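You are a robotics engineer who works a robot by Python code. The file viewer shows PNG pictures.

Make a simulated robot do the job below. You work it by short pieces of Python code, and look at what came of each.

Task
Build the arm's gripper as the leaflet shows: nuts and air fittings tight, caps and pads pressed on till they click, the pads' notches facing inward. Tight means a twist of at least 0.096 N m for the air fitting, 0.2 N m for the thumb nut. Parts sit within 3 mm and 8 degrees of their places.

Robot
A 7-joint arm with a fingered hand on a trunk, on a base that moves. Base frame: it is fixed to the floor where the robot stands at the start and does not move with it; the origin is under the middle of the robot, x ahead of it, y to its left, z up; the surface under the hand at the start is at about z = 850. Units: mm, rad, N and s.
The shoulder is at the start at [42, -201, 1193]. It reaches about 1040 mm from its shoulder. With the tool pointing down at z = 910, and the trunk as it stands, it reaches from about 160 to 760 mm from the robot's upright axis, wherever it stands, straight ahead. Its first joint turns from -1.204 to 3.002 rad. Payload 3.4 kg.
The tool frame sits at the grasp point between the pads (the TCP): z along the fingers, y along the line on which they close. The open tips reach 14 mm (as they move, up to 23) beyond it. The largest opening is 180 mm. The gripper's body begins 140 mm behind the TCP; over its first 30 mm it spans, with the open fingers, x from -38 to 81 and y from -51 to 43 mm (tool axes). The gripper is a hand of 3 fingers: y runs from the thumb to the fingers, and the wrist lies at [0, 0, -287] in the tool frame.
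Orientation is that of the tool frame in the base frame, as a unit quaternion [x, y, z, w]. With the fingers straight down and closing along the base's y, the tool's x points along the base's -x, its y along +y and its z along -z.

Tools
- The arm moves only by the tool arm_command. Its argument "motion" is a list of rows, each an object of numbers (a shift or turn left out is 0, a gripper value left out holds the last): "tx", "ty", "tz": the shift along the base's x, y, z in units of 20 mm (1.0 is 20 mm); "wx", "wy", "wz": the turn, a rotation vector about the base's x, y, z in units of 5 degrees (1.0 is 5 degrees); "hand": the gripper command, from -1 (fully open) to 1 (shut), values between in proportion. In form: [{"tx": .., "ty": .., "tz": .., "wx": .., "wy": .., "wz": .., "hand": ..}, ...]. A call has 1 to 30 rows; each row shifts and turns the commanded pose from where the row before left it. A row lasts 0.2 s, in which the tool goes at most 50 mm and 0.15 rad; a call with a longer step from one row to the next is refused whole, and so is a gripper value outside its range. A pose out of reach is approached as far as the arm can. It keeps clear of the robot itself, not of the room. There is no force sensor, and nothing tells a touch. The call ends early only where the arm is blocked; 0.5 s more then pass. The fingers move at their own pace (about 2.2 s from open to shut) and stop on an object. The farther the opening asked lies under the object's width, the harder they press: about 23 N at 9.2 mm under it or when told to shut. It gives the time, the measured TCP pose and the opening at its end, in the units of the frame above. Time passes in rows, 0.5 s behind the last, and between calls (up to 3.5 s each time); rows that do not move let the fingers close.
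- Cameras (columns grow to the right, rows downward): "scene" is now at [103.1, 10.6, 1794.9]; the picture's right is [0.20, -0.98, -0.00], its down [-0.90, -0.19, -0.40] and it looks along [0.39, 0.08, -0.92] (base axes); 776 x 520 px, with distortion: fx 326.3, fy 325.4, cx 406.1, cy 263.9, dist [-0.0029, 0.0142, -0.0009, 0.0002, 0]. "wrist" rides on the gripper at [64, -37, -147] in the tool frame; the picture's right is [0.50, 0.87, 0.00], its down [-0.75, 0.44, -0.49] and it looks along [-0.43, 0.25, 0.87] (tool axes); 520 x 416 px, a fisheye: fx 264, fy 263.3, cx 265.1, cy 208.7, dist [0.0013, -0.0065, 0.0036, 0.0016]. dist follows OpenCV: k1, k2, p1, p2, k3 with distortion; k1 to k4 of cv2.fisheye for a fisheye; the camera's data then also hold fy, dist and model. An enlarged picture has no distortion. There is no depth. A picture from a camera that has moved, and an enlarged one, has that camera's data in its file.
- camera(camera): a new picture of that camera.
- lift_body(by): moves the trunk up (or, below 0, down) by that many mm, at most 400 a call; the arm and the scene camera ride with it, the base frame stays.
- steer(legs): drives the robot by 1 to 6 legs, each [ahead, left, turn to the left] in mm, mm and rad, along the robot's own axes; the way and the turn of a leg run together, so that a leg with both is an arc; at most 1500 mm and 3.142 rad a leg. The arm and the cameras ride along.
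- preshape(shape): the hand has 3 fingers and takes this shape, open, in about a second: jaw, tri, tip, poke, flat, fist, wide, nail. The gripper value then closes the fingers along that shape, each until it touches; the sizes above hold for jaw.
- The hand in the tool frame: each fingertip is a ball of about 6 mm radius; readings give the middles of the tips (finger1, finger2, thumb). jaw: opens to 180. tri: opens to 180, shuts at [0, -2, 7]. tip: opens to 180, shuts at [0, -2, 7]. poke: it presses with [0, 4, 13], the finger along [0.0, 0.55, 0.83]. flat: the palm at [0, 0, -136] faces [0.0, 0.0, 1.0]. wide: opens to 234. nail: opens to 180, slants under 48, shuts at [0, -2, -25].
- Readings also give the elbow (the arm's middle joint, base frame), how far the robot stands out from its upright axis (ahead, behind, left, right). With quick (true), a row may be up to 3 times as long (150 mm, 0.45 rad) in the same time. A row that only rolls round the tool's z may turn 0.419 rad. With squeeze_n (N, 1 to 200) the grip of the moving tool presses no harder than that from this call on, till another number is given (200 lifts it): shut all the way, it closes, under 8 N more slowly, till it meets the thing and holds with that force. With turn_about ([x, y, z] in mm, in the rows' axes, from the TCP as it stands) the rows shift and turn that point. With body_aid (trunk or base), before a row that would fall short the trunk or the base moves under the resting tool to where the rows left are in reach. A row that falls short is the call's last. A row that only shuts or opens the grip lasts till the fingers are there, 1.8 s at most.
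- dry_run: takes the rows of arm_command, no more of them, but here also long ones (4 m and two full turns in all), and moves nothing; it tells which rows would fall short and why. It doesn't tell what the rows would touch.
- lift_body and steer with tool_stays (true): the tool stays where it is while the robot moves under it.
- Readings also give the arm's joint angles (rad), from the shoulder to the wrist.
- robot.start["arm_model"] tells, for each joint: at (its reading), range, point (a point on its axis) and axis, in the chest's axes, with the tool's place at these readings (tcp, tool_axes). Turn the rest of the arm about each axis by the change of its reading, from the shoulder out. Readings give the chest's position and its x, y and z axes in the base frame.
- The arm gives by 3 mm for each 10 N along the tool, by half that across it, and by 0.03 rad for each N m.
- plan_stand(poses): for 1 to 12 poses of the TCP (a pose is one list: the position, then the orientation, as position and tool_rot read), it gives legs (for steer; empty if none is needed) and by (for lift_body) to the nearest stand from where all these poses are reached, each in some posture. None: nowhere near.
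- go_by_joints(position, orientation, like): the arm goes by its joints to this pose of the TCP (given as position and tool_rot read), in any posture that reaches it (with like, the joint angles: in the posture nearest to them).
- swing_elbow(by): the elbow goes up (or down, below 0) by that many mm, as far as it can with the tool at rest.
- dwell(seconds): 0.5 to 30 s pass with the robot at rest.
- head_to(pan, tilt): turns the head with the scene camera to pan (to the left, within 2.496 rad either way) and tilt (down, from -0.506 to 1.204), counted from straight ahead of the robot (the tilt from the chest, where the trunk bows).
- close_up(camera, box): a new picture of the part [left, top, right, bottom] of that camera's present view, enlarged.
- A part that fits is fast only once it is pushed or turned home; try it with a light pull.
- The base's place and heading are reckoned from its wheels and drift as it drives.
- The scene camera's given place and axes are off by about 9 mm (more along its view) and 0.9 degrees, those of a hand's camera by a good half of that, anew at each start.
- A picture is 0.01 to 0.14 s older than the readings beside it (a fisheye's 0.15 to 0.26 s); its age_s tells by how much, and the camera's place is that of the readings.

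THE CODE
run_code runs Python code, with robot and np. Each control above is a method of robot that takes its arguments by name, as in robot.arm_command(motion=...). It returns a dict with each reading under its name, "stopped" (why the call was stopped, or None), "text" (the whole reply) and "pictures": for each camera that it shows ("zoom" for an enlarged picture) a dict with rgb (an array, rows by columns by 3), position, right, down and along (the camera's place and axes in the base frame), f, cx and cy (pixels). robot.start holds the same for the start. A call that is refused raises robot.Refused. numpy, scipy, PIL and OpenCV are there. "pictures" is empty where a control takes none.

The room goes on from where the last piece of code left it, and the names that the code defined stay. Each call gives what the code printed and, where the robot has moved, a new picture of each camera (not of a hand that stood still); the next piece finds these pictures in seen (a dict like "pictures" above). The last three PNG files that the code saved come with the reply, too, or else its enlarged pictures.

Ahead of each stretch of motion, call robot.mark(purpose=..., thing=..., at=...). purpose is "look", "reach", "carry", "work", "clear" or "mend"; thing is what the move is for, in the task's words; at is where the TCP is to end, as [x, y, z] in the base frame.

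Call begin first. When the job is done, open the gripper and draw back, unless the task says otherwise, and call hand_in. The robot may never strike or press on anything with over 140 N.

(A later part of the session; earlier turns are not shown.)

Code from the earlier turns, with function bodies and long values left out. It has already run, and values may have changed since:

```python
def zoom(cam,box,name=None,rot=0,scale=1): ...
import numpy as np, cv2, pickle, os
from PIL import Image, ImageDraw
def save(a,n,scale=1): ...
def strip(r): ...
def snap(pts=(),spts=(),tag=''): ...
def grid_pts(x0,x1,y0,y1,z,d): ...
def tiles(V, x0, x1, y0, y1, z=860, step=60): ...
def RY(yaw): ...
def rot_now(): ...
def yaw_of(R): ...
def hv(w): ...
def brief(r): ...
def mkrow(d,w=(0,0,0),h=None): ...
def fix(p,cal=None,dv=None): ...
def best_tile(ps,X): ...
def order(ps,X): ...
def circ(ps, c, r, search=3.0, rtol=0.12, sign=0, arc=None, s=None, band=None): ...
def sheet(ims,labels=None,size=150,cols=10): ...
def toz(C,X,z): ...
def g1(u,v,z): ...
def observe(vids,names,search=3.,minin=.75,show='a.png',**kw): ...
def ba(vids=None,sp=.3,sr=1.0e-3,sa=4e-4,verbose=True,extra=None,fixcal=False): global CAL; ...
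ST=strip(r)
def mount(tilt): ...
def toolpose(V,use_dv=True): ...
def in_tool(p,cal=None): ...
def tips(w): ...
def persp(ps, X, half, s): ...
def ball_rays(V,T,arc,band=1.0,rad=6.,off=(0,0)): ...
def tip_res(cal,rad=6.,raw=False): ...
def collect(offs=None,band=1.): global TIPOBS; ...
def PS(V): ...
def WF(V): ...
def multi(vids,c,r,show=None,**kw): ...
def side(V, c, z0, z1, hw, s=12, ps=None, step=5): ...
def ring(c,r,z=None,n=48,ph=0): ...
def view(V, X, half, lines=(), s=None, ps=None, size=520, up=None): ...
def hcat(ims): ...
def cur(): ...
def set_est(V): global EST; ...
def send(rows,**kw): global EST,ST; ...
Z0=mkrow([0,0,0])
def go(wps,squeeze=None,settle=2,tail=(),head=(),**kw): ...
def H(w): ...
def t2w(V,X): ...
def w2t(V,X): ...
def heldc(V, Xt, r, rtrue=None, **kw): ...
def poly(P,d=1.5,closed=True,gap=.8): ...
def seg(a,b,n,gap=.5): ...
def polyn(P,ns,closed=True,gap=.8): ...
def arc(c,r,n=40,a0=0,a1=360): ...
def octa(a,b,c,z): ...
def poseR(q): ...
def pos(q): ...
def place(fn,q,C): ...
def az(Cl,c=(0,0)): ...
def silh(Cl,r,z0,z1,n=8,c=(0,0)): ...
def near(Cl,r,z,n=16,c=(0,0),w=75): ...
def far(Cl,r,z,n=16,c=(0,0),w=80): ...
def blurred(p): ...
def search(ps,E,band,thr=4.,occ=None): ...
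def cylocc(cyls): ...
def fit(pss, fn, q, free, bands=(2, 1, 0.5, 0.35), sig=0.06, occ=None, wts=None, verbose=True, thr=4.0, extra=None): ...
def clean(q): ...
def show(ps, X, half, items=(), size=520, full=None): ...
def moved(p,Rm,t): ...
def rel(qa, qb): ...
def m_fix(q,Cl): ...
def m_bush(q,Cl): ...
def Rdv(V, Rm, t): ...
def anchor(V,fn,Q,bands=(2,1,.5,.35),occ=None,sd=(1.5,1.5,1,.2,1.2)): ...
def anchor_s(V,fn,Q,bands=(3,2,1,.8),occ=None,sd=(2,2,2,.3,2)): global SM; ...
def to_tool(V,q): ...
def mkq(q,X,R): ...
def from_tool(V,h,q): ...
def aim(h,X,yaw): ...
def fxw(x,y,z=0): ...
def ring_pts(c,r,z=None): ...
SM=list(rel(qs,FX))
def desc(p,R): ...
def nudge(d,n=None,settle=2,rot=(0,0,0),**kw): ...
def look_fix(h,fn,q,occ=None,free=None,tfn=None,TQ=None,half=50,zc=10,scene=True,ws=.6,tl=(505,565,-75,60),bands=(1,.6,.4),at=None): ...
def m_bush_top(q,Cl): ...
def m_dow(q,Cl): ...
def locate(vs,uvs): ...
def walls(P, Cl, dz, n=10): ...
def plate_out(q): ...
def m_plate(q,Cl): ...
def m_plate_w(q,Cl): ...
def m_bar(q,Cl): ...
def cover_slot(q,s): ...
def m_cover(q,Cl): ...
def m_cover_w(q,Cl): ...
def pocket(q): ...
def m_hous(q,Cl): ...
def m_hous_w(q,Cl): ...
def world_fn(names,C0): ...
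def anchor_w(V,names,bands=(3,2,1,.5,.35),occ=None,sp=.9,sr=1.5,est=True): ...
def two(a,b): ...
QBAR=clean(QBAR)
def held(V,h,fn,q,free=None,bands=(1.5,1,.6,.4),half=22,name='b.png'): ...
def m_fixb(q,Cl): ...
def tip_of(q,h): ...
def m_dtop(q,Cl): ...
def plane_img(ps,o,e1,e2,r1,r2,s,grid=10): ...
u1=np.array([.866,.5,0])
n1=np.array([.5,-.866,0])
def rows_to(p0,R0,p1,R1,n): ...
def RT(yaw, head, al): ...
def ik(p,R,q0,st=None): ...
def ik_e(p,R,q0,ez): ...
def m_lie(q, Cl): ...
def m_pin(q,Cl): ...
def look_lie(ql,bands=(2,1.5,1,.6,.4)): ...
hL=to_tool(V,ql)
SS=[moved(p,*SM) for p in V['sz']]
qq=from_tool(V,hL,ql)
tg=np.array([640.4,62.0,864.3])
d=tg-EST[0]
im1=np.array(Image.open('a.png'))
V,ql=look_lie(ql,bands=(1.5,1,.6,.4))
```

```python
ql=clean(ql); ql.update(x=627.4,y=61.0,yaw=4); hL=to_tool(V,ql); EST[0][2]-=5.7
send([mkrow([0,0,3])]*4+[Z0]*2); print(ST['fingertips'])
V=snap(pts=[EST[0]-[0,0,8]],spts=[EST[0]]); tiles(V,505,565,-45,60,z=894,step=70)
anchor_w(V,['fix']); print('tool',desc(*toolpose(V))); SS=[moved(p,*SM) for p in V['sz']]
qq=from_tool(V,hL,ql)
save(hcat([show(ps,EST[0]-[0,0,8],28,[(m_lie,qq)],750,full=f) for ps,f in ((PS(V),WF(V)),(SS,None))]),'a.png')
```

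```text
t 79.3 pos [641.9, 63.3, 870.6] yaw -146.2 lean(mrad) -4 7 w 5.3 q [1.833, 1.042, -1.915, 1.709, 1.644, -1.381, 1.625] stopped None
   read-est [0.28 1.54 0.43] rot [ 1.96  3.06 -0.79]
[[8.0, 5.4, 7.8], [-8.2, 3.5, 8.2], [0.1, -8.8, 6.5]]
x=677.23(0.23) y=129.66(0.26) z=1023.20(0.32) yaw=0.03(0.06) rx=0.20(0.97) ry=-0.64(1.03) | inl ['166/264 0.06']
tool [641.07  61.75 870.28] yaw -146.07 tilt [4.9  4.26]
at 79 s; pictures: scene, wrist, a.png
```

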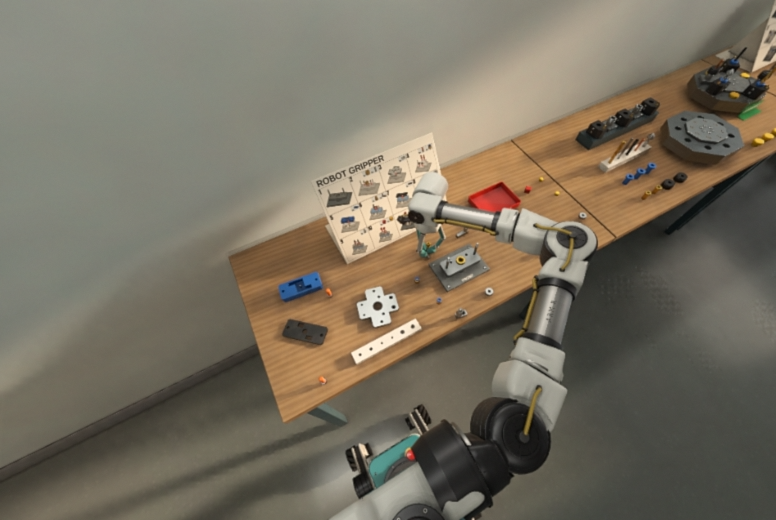

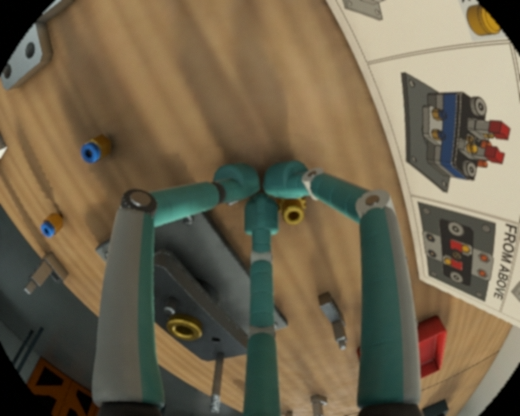

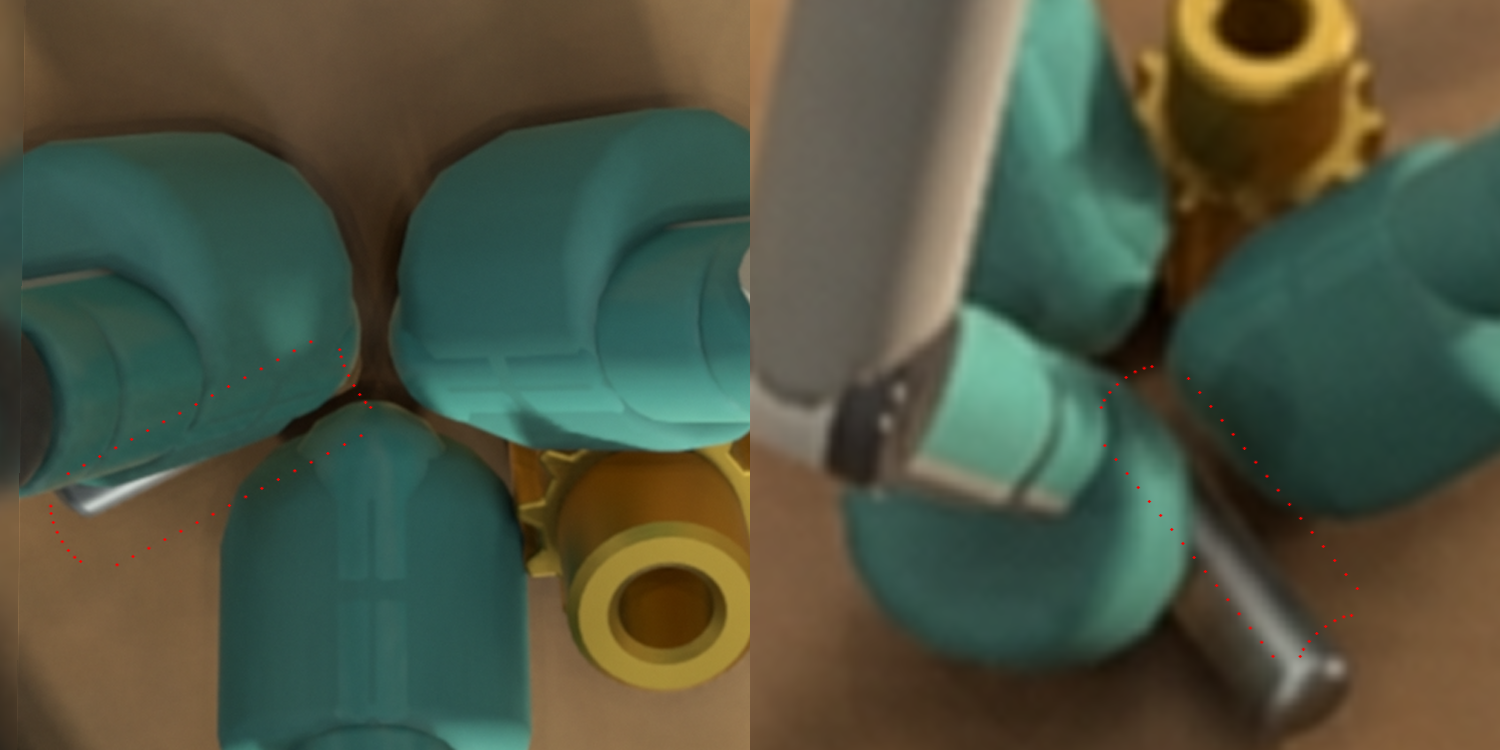

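```python
r=go([EST[0]+[0,0,40],(625,75,1000)],yaw=-100,ywin=(.3,1),v=35,settle=0)
r=robot.preshape(shape='nail'); ST=strip(r); print(r['text'])
for w in (48,30,18):
    send([H(w),Z0]); print(ST['fingertips'])
Vf=snap(spts=[EST[0]+[0,0,40]])
for b in ([250,130,336,216],[300,130,386,216],[345,150,431,236],[345,220,431,306],[225,190,311,276],[170,140,256,226],[220,150,306,236]): Vf['wz'].append(zoom('wrist',b))
ps=[in_tool(Vf['w'])]+[in_tool(p) for p in Vf['wz']]
a=plane_img(ps,n1*7,u1,(0,0,1),(-5,90),(-120,20),6)
b=cv2.resize(Vf['sz'][0]['rgb'],None,fx=1.6,fy=1.6,interpolation=cv2.INTER_CUBIC)
save(hcat([a,b]),'a.png')
save(persp(ps,np.array([0,0,-12.]),40,10)[0],'b.png')
```

```text
t 81.8 pos [625.6, 75.8, 1000.0] yaw -99.8 lean(mrad) 6 2 w 5.3 q [2.047, 1.061, -1.841, 1.765, 1.772, -1.614, 0.859] stopped None
   read-est [0.6 0.8 0. ] rot [ 2.32 -5.88  3.2 ]
t: 82.7
position: [625.4, 75.8, 1000.1]
tool_rot: [0.765, 0.644, 0.001, 0.0]
width: 178.4
shape: nail
fingertips: [[81.2, 47.6, 8.7], [-82.6, 47.1, 7.0], [0.8, -92.0, 8.2]]
joint angles: [2.049, 1.061, -1.841, 1.766, 1.772, -1.614, 0.859]
elbow: [282.8, -69.2, 1265.6]
trunk travel left (down, up): [-300.0, 242.0]
robot x, y, heading: [36.1, 454.0, 0.002]
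stands out: [655.0, 267.0, 260.0, 606.0]
chest position: [64.4, 446.4, 1192.0]
chest axes: [[0.9971, 0.0032, -0.0766], [-0.0028, 1.0, 0.0053], [0.0766, -0.0051, 0.997]]
head pan, tilt: [-0.499, 1.03]
t 86.5 pos [625.4, 75.8, 1000.1] yaw -99.8 lean(mrad) 2 1 w 48.6 q [2.047, 1.061, -1.841, 1.766, 1.772, -1.614, 0.859] stopped None
   read-est [0.4 0.8 0.1] rot [ 1.29 -1.53  3.2 ]
[[26.0, 14.9, -24.7], [-26.3, 14.9, -23.7], [-0.6, -29.9, -23.5]]
t 87.6 pos [625.4, 75.8, 1000.1] yaw -99.8 lean(mrad) 2 1 w 31.1 q [2.047, 1.061, -1.841, 1.766, 1.772, -1.614, 0.859] stopped None
   read-est [0.4 0.8 0.1] rot [ 1.29 -1.53  3.2 ]
[[19.1, 10.7, -25.7], [-17.8, 11.6, -24.8], [-0.1, -21.7, -24.7]]
t 88.6 pos [625.4, 75.8, 1000.1] yaw -99.8 lean(mrad) 2 1 w 18.4 q [2.047, 1.061, -1.841, 1.766, 1.772, -1.614, 0.859] stopped None
   read-est [0.4 0.8 0.1] rot [ 1.29 -1.53  3.2 ]
[[11.7, 6.3, -25.7], [-10.0, 6.3, -25.9], [1.0, -14.5, -25.6]]
at 89 s; pictures: scene, wrist, a.png, b.png
```

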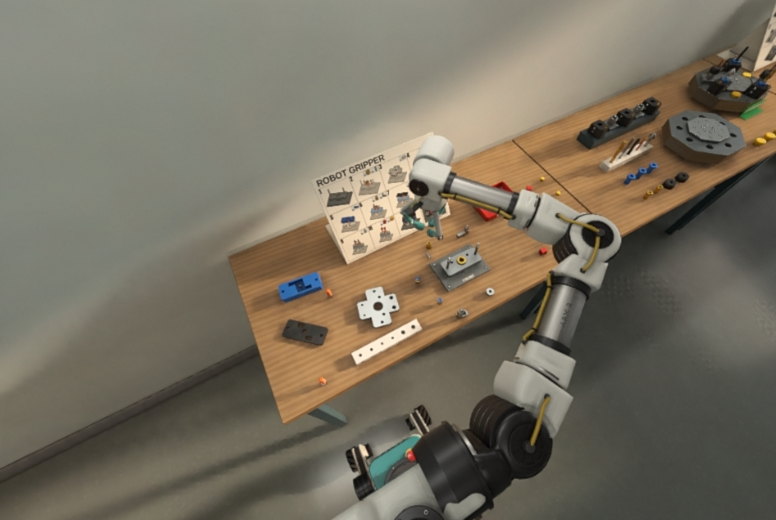

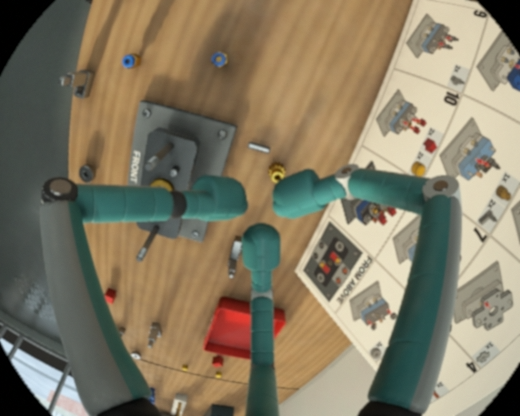

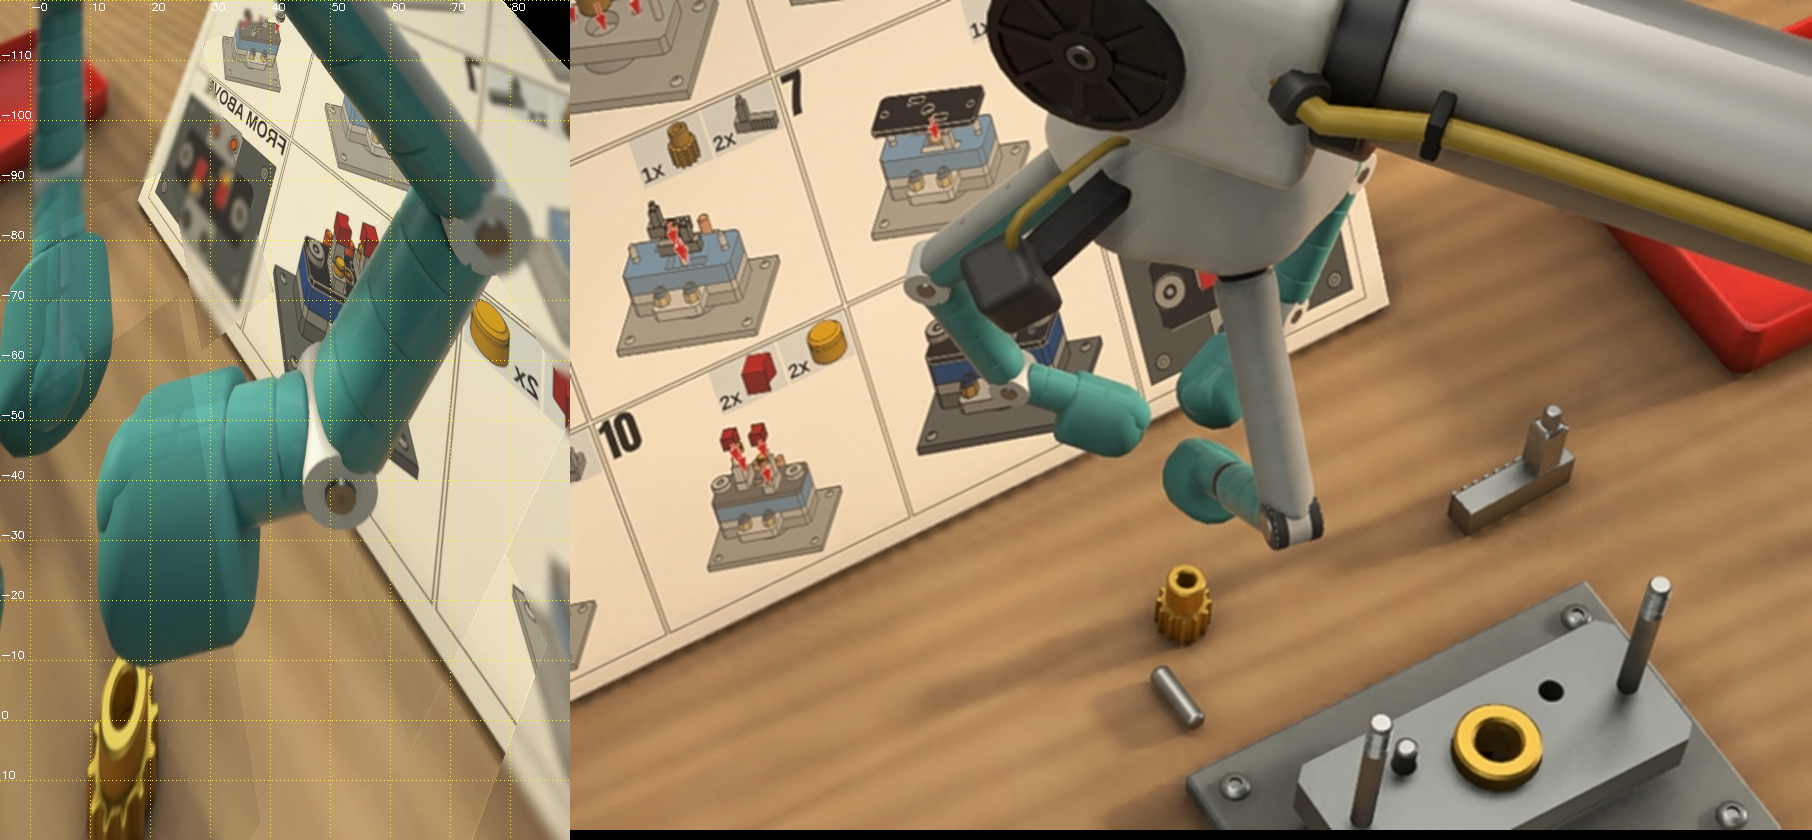

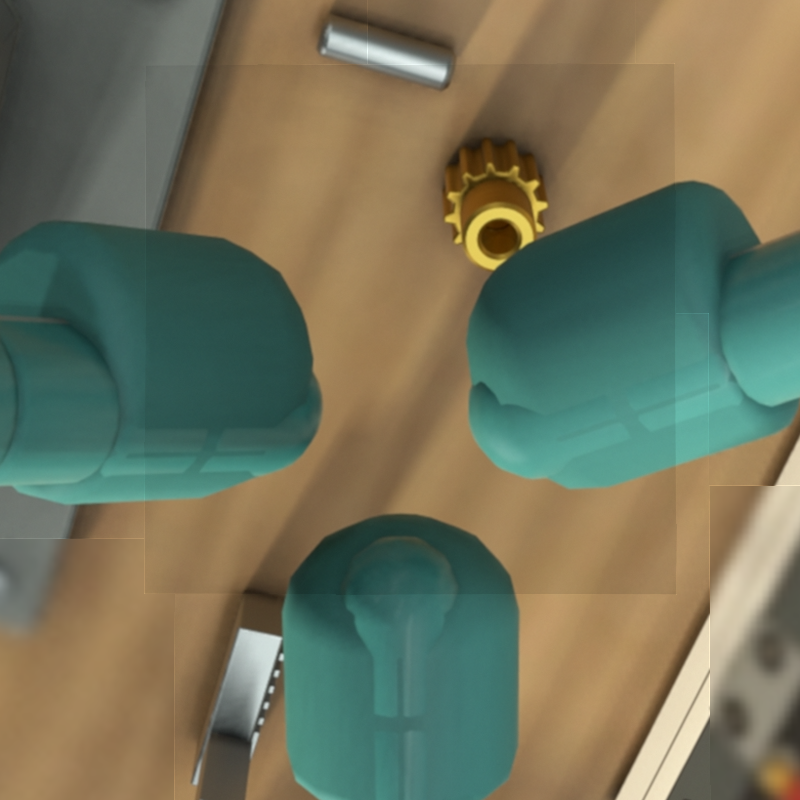

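```python
V=snap(); tiles(V,505,565,-75,60,z=894,step=70); anchor_w(V,['fix']); 
r=go([(636,61.6,930),(636,61.6,850)],yaw=-146,ywin=(0,.6),width=24,v=28,vend=3,acc=8); print(ST['fingertips'])
def look_lie(ql,bands=(2,1.5,1,.6,.4),fitit=True):
    c=EST[0]+[0,0,24]
    V=snap(pts=[c],spts=[c]); tiles(V,505,565,-45,60,z=894,step=70); tiles(V,c[0]-25,c[0]+15,50,75,z=858,step=70)
    anchor_w(V,['fix']); print('tool',desc(*toolpose(V)),ST['fingertips']); SS=[moved(p,*SM) for p in V['sz']]
    if fitit: ql=fit([PS(V)],m_lie,{**clean(ql),'z':855.2},dict(x=3,y=3,z=.2,yaw=8),bands=bands)
    save(hcat([show(ps,pos(ql)+[8,0,0],32,[(m_lie,ql)],750,full=f) for ps,f in ((PS(V),WF(V)),(SS,None))]),'a.png'); return V,ql
V,ql=look_lie(ql,bands=(3,2,1.5,1,.6,.4))
```

```text
x=601.79(0.32) y=148.47(0.23) z=1151.74(0.32) yaw=-0.00(0.04) rx=0.64(1.03) ry=-0.71(1.14) | inl ['138/264 0.09']
t 91.5 pos [635.6, 65.9, 851.4] yaw -145.8 lean(mrad) -2 -1 w 23.5 q [1.838, 1.047, -1.958, 1.737, 1.625, -1.342, 1.641] stopped None
   read-est [-0.4  4.3  1.4] rot [-0.58  1.91  3.29]
[[15.9, 9.2, -25.4], [-17.0, 9.1, -24.9], [0.0, -18.4, -24.0]]
x=668.23(0.23) y=131.95(0.18) z=1003.97(0.30) yaw=0.01(0.06) rx=0.40(0.85) ry=-0.56(0.99) | inl ['183/264 0.06']
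tool [635.99  64.   852.79] yaw -145.73 tilt [-1.23  0.56] [[15.9, 9.2, -25.4], [-17.0, 9.1, -24.9], [0.0, -18.4, -24.0]]
x=625.87(0.10) y=62.83(0.11) z=855.20(0.20) yaw=2.57(0.47) | inl ['30/48 0.07']
at 92 s; pictures: scene, wrist, a.png
```

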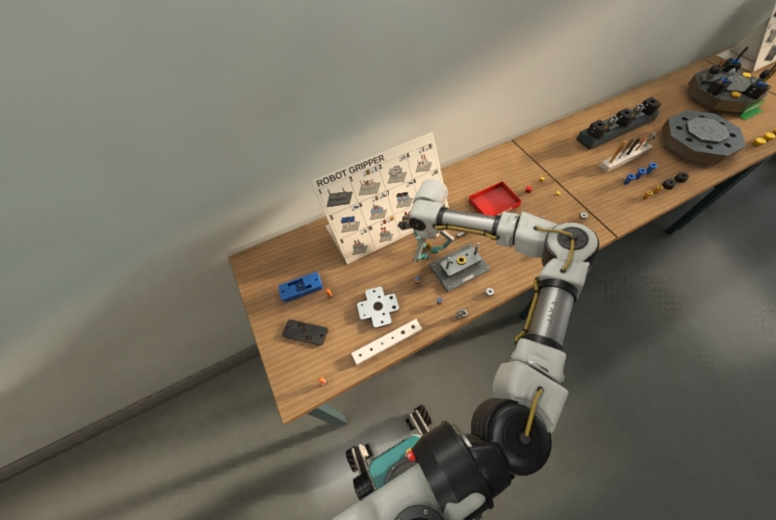

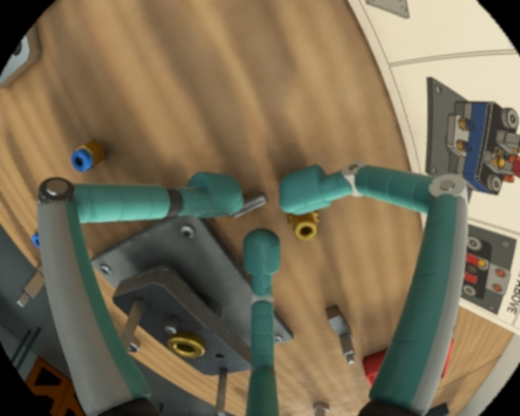

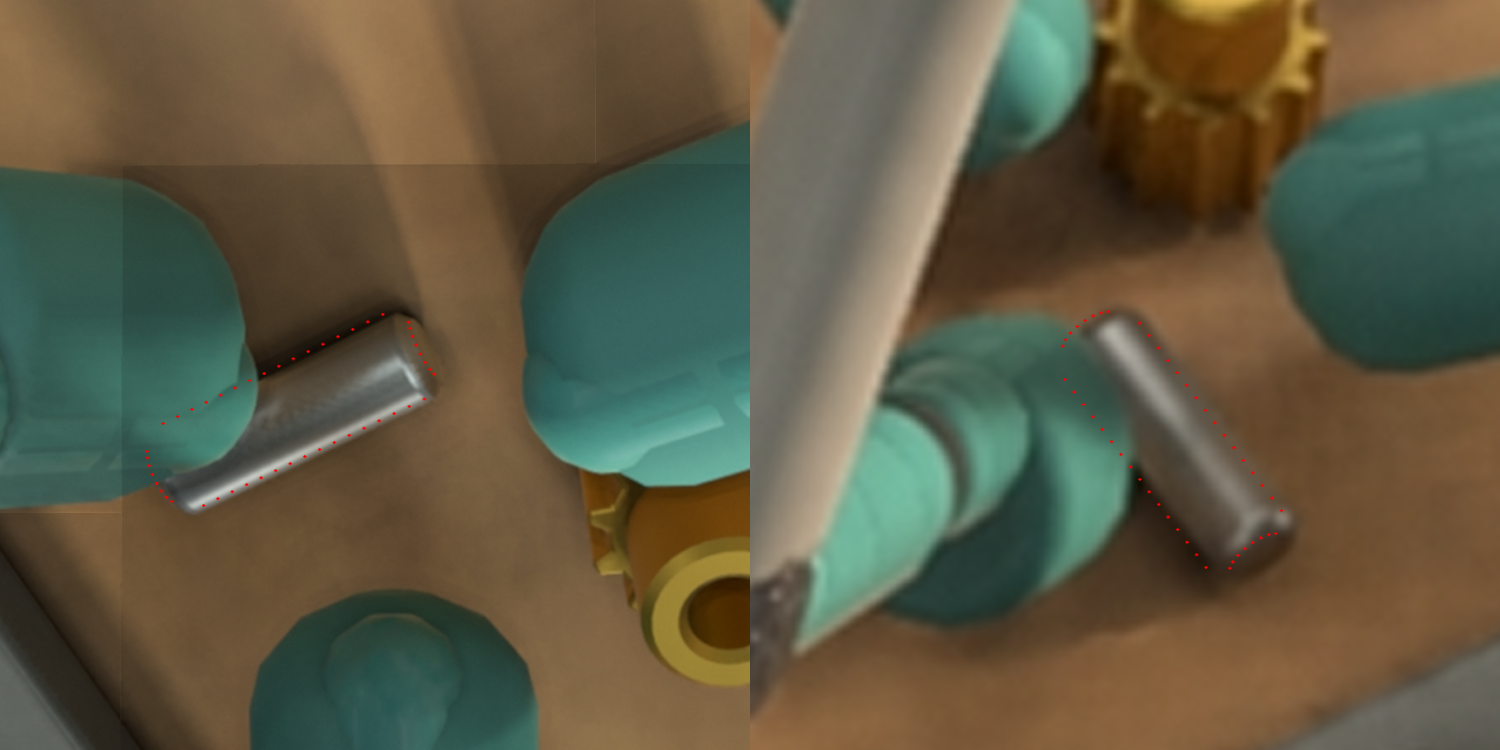

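```python
d=np.array([635.2,63.1,839.5])-EST[0]
send([mkrow(d/4)]*4+[Z0]*2); e0=EST[0].copy()
V,ql=look_lie(ql,fitit=False); print('lag',EST[0]-e0)
im1=np.array(Image.open('a.png'))
if EST[0][2]-e0[2]<1.2:
    d=np.array([635.2,63.1,832.0])-EST[0]
    send([mkrow(d/3)]*3+[Z0]*2); e0=EST[0].copy()
    V,ql=look_lie(ql,fitit=False); print('lag',EST[0]-e0); save(im1,'b.png')
```

```text
t 92.8 pos [635.8, 64.3, 838.3] yaw -145.8 lean(mrad) -4 -1 w 23.5 q [1.815, 1.045, -1.96, 1.731, 1.613, -1.321, 1.639] stopped None
   read-est [ 0.6  1.2 -1.2] rot [ 0.05  3.26 -1.35]
x=670.33(0.24) y=130.76(0.19) z=991.05(0.30) yaw=-0.03(0.06) rx=-1.67(0.85) ry=-0.28(0.98) | inl ['178/264 0.05']
tool [635.1   62.61 839.14] yaw -145.73 tilt [-1.3   1.85] [[15.9, 9.2, -25.4], [-17.0, 9.1, -24.9], [0.0, -18.4, -24.0]]
lag [-0.1  -0.49 -0.36]
t 93.9 pos [635.9, 64.3, 831.9] yaw -145.8 lean(mrad) -2 -1 w 23.7 q [1.803, 1.044, -1.962, 1.728, 1.606, -1.311, 1.641] stopped None
   read-est [ 0.7  1.2 -0.1] rot [ 0.71  0.06 -1.39]
x=670.93(0.24) y=133.38(0.19) z=985.16(0.28) yaw=-0.04(0.06) rx=-0.39(0.82) ry=0.54(0.98) | inl ['164/264 0.05']
tool [635.7   62.9  832.74] yaw -145.75 tilt [-0.39  0.42] [[15.9, 9.2, -25.4], [-17.0, 9.1, -24.9], [-0.5, -17.6, -25.2]]
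lag [ 0.5  -0.2   0.74]
at 94 s; pictures: scene, wrist, a.png, b.png
```

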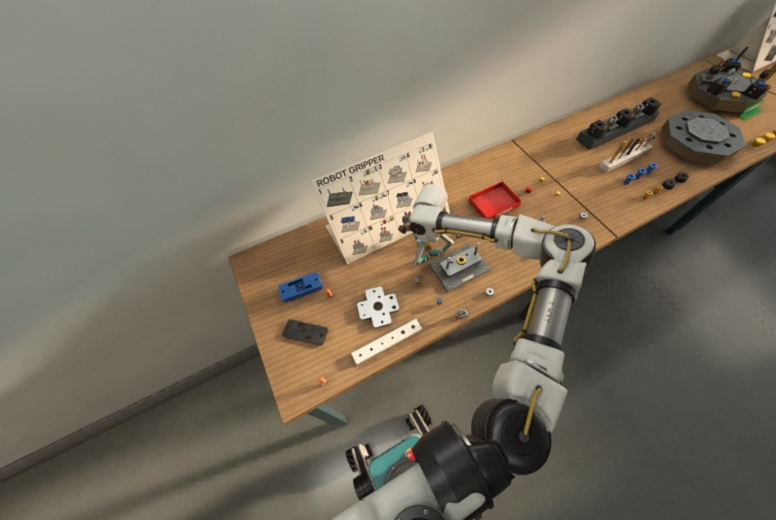

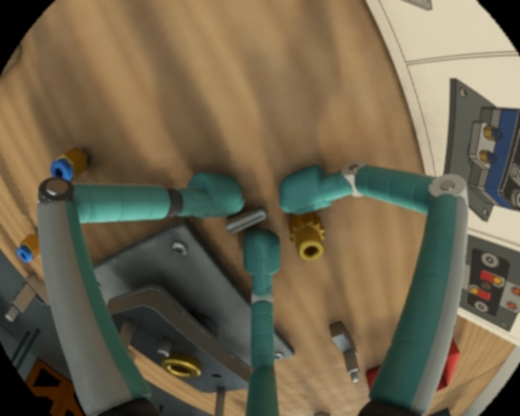

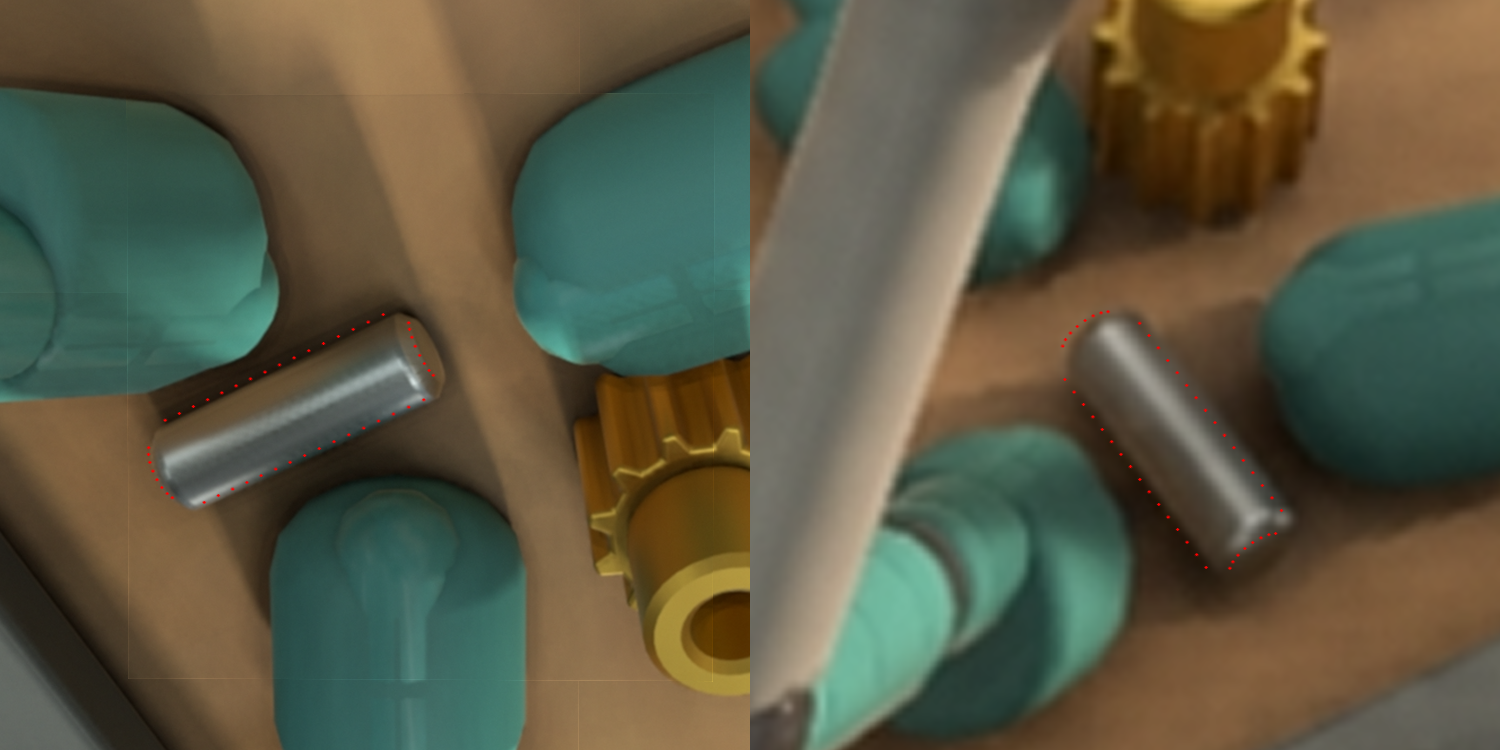

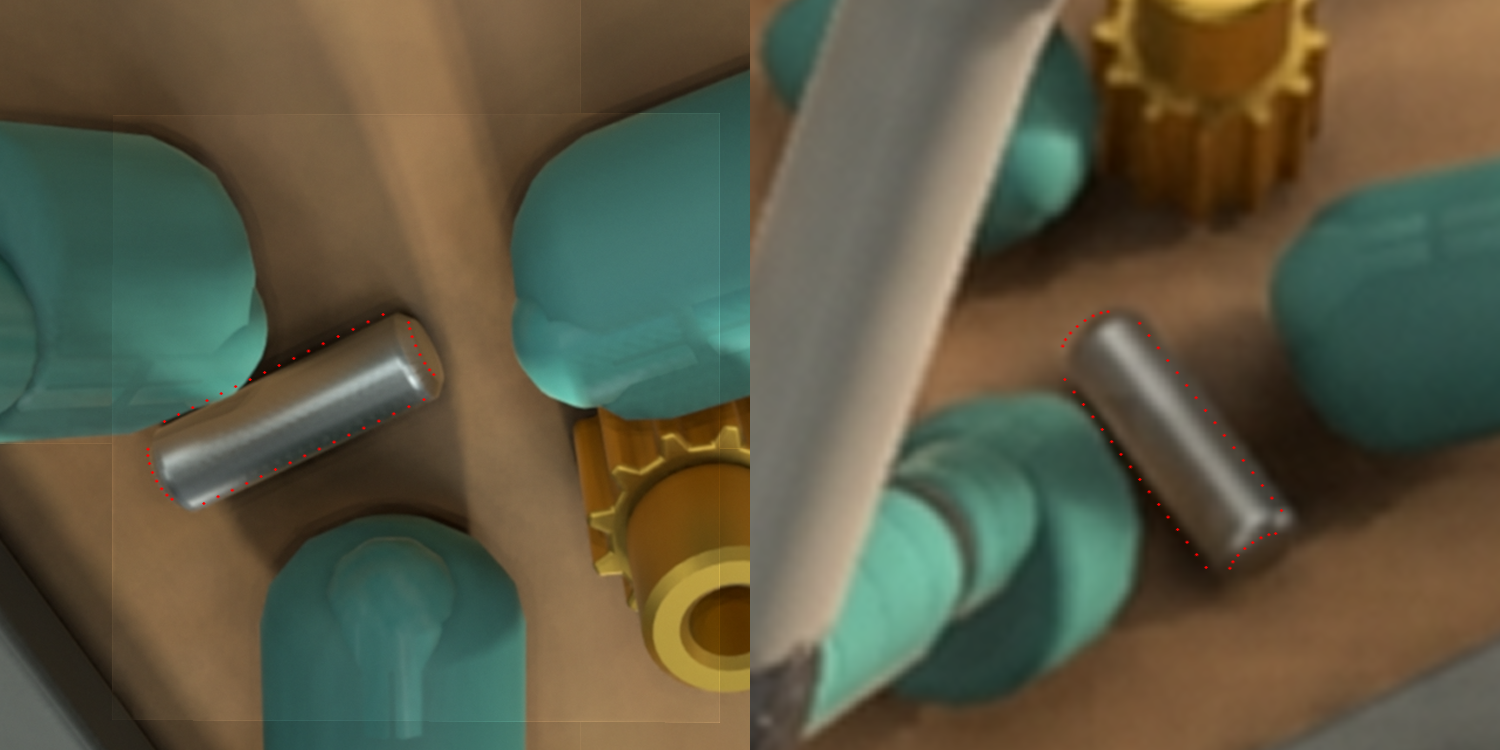

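```python
send([mkrow([-.3,.1,-1.5]),Z0,Z0]); e0=EST[0].copy()
V,ql=look_lie(ql,fitit=False); lag=EST[0]-e0; print('lag',lag)
send([H(0),Z0,Z0,Z0],squeeze_n=5); print(ST['fingertips'])
V,ql=look_lie(ql,fitit=False)
```

```text
t 94.7 pos [635.7, 64.5, 831.6] yaw -145.8 lean(mrad) -2 -1 w 23.7 q [1.801, 1.044, -1.962, 1.728, 1.606, -1.309, 1.641] stopped None
   read-est [0.3  1.5  0.36] rot [-0.2   1.49 -1.12]
x=670.83(0.26) y=133.43(0.19) z=984.81(0.31) yaw=-0.04(0.06) rx=-0.69(0.89) ry=0.70(1.01) | inl ['165/264 0.05']
tool [635.36  63.4  832.22] yaw -145.76 tilt [0.6  0.66] [[15.9, 9.2, -25.4], [-17.0, 9.1, -24.9], [-0.5, -17.6, -25.2]]
lag [-0.04  0.4   0.98]
t 96.3 pos [634.8, 63.5, 831.5] yaw -145.8 lean(mrad) -4 -1 w 6.5 q [1.799, 1.044, -1.962, 1.728, 1.604, -1.309, 1.641] stopped None
   read-est [-0.56  0.1  -0.72] rot [-1.78  3.17 -0.98]
[[5.3, 3.2, -26.3], [-6.7, 4.9, -24.7], [0.3, -9.0, -26.2]]
x=670.91(0.24) y=131.64(0.20) z=985.14(0.27) yaw=0.00(0.07) rx=-1.33(0.78) ry=0.65(1.00) | inl ['154/264 0.04']
tool [634.9   62.93 831.02] yaw -145.67 tilt [-1.06  1.1 ] [[5.3, 3.2, -26.3], [-6.7, 4.9, -24.7], [0.3, -9.0, -26.2]]
at 96 s; pictures: scene, wrist, a.png
```

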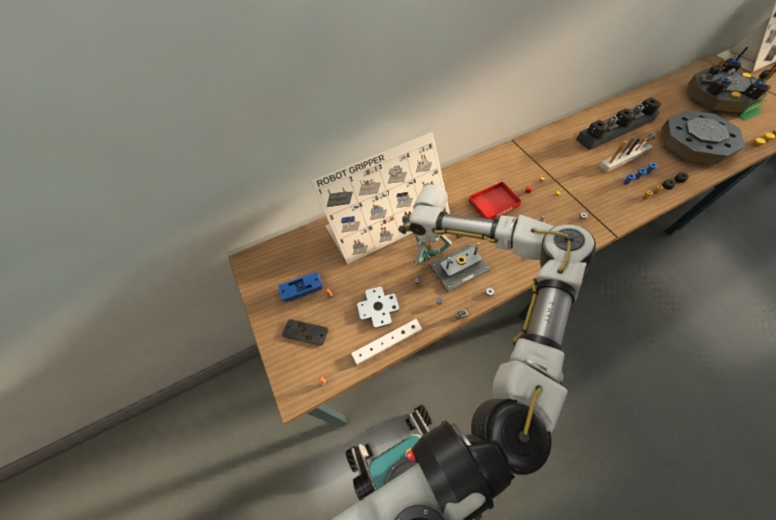

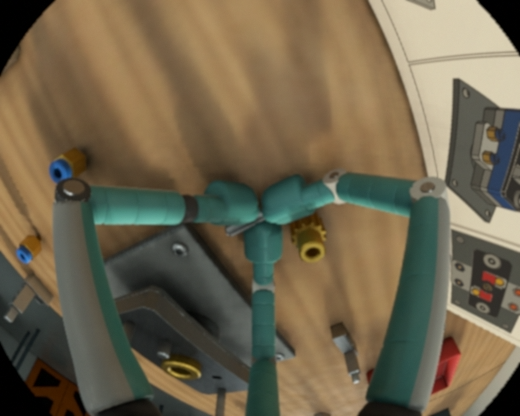

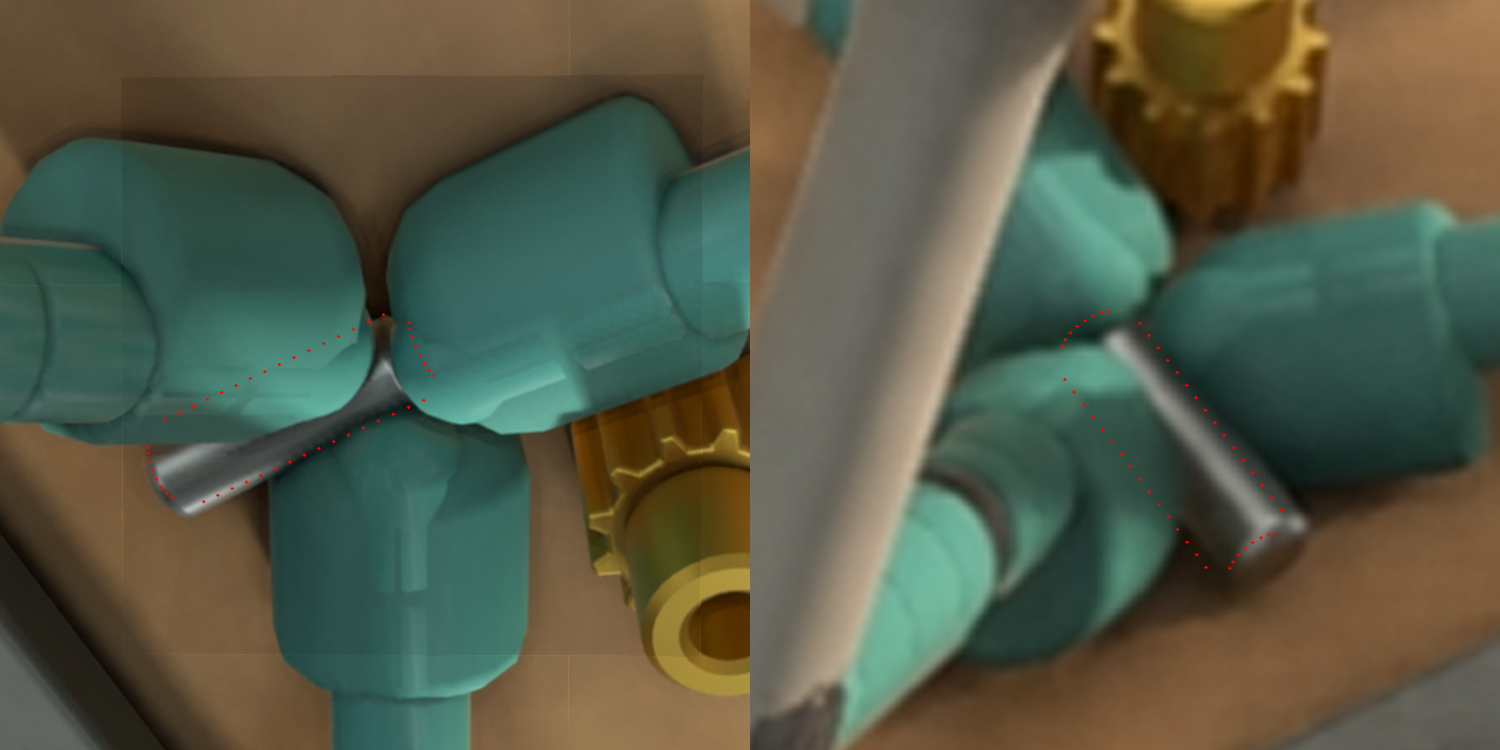

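```python
ql=clean(ql); ql.update(x=625.6,y=62.4,yaw=2.6); hL=to_tool(V,ql)
send([mkrow([0,0,8])]+[Z0]*3); print(ST['fingertips'])
V=snap(pts=[EST[0]+[0,0,22]],spts=[EST[0]+[0,0,22]]); tiles(V,505,565,-45,60,z=894,step=70)
anchor_w(V,['fix']); print('tool',desc(*toolpose(V))); SS=[moved(p,*SM) for p in V['sz']]
qq=from_tool(V,hL,ql)
save(hcat([show(ps,pos(qq)+[8,0,0],28,[(m_lie,qq)],750,full=f) for ps,f in ((PS(V),WF(V)),(SS,None))]),'a.png')
```

```text
t 97.2 pos [635.4, 63.9, 838.9] yaw -145.8 lean(mrad) -4 -1 w 5.8 q [1.808, 1.047, -1.955, 1.731, 1.609, -1.323, 1.641] stopped None
   read-est [ 0.5   0.97 -0.12] rot [-0.12  2.72 -2.45]
[[6.5, 3.2, -25.9], [-6.7, 4.9, -24.7], [0.3, -9.0, -26.2]]
x=672.81(0.25) y=131.79(0.19) z=990.60(0.32) yaw=-0.01(0.06) rx=-1.35(0.89) ry=0.21(1.01) | inl ['171/264 0.05']
tool [635.46  62.98 837.69] yaw -145.80 tilt [-0.07  1.1 ]
at 97 s; pictures: scene, wrist, a.png
```

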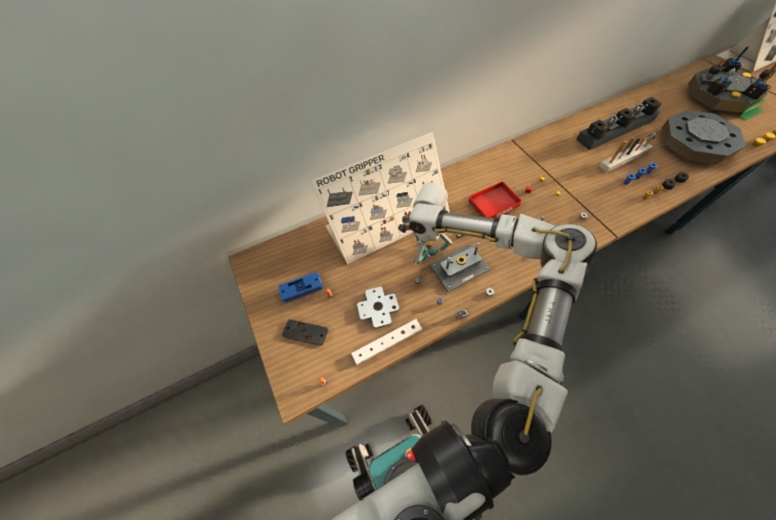

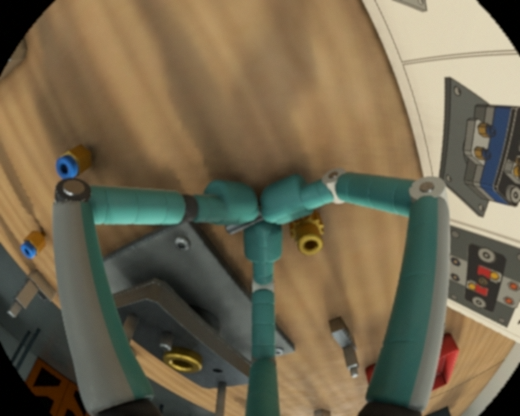

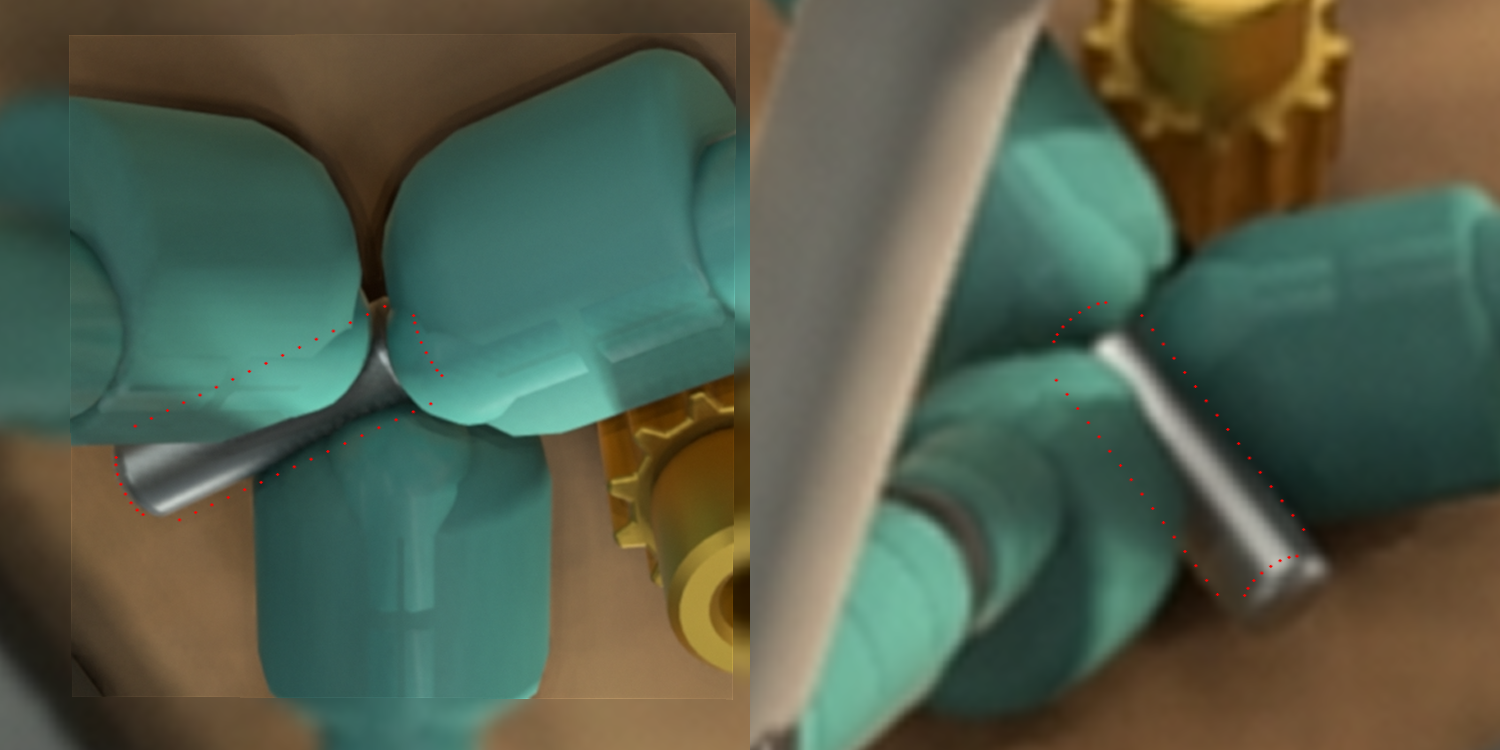

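```python
im0=show(PS(V),pos(qq)+[8,0,0],28,[(m_lie,qq)],600,full=WF(V))
send([mkrow([0,0,3])]*4+[Z0]*4); print(ST['fingertips'])
V=snap(pts=[EST[0]+[0,0,22]],spts=[EST[0]+[0,0,22]]); tiles(V,505,565,-45,60,z=894,step=70)
anchor_w(V,['fix']); print('tool',desc(*toolpose(V))); SS=[moved(p,*SM) for p in V['sz']]
qq=from_tool(V,hL,ql)
save(hcat([im0]+[show(ps,pos(qq)+[8,0,0],28,[(m_lie,qq)],600,full=f) for ps,f in ((PS(V),WF(V)),(SS,None))]),'a.png')
def barw(i,z=0): return pos(QBAR)+poseR(QBAR)@np.array([0,87.5-35*i,z])
p0,R0=cur()
for i in (1,4):
  for head in (90,):
    R1=RT(head-150,head,75); R2=RT(-110,head-30,30); Tb=barw(i)-R1.apply([0,0,-24])+[0,0,22]
    rows=rows_to(p0,R0,(630,63,960),R0,2)+rows_to(np.array((630,63,960.)),R0,(520,230,1000),R2,4)+rows_to(np.array((520,230,1000.)),R2,Tb+[0,0,70],R1,4)+rows_to(Tb+[0,0,70],R1,Tb,R1,2)
    print(i,head,Tb,robot.dry_run(motion=rows)['text'])
    q=np.array([1.9,1.3,-1.93,2.2,2.5,-1.39,-0.58])
    for ez in (1250,1200,1150,1100,1050):
        q,e,pts=ik_e(Tb,R1,q,ez); print(ez,q,round(e,1),'elbow',pts[3],'wrist',pts[5])
```

```text
t 98.9 pos [635.4, 63.6, 848.8] yaw -145.8 lean(mrad) -2 -1 w 5.2 q [1.822, 1.049, -1.943, 1.735, 1.618, -1.346, 1.639] stopped None
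   read-est [-0.06  0.62 -0.89] rot [-0.52  0.81 -0.21]
[[6.2, 3.8, -25.4], [-6.7, 4.9, -24.7], [0.3, -9.0, -26.2]]
x=669.30(0.24) y=132.57(0.19) z=1002.90(0.32) yaw=0.01(0.06) rx=0.70(0.91) ry=0.65(1.01) | inl ['176/264 0.06']
tool [636.17  63.13 849.58] yaw -145.72 tilt [-0.08  0.37]
1 90 [421.75 398.41 882.31] every row is in reach
fingertips at the last pose, as now bent (base frame): [[420.0, 377.0, 896.0], [428.0, 375.0, 886.0], [412.0, 373.0, 885.0]]
1250 [ 1.87  1.16 -2.34  2.11  3.16 -0.59 -1.01] 7.7 elbow [ 257.97  -95.23 1206.88] wrist [423.61 122.71 968.95]
1200 [ 1.79  1.18 -2.27  2.09  3.16 -0.61 -1.03] 1.1 elbow [ 253.95  -97.65 1193.74] wrist [422.14 121.16 958.41]
1150 [ 1.42  1.28 -1.83  2.15  2.85 -0.61 -0.76] 0.0 elbow [ 217.96 -111.18 1150.  ] wrist [421.87 120.93 956.63]
1100 [ 0.81  1.3  -1.16  2.2   2.55 -0.66 -0.5 ] 0.0 elbow [ 180.79 -114.3  1100.  ] wrist [421.86 120.94 956.64]
1050 [ 0.35  1.22 -0.64  2.23  2.32 -0.76 -0.31] 0.0 elbow [ 148.6 -105.7 1050. ] wrist [421.85 120.93 956.63]
4 90 [422.49 293.41 882.31] every row is in reach
fingertips at the last pose, as now bent (base frame): [[421.0, 273.0, 896.0], [429.0, 270.0, 886.0], [413.0, 269.0, 885.0]]
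1250 [ 2.13  1.28 -2.65  1.96  3.16 -0.89 -1.08] 4.4 elbow [ 207.49 -115.68 1223.55] wrist [422.89  17.1  963.7 ]
1200 [ 1.97  1.34 -2.45  1.96  3.07 -0.9  -1.01] 0.0 elbow [ 191.12 -122.32 1200.  ] wrist [422.62  15.94 956.63]
1150 [ 1.06  1.45 -1.43  2.01  2.82 -0.92 -0.77] 0.0 elbow [ 150.07 -130.09 1150.01] wrist [422.61  15.94 956.63]
1100 [ 0.13  1.37 -0.4   2.05  2.61 -0.98 -0.59] 0.0 elbow [ 117.46 -125.96 1100.  ] wrist [422.6   15.94 956.64]
1050 [-0.09  1.22 -0.09  2.07  2.44 -1.07 -0.43] 0.0 elbow [  91.92 -111.88 1050.  ] wrist [422.6   15.94 956.64]
at 99 s; pictures: scene, wrist, a.png
```

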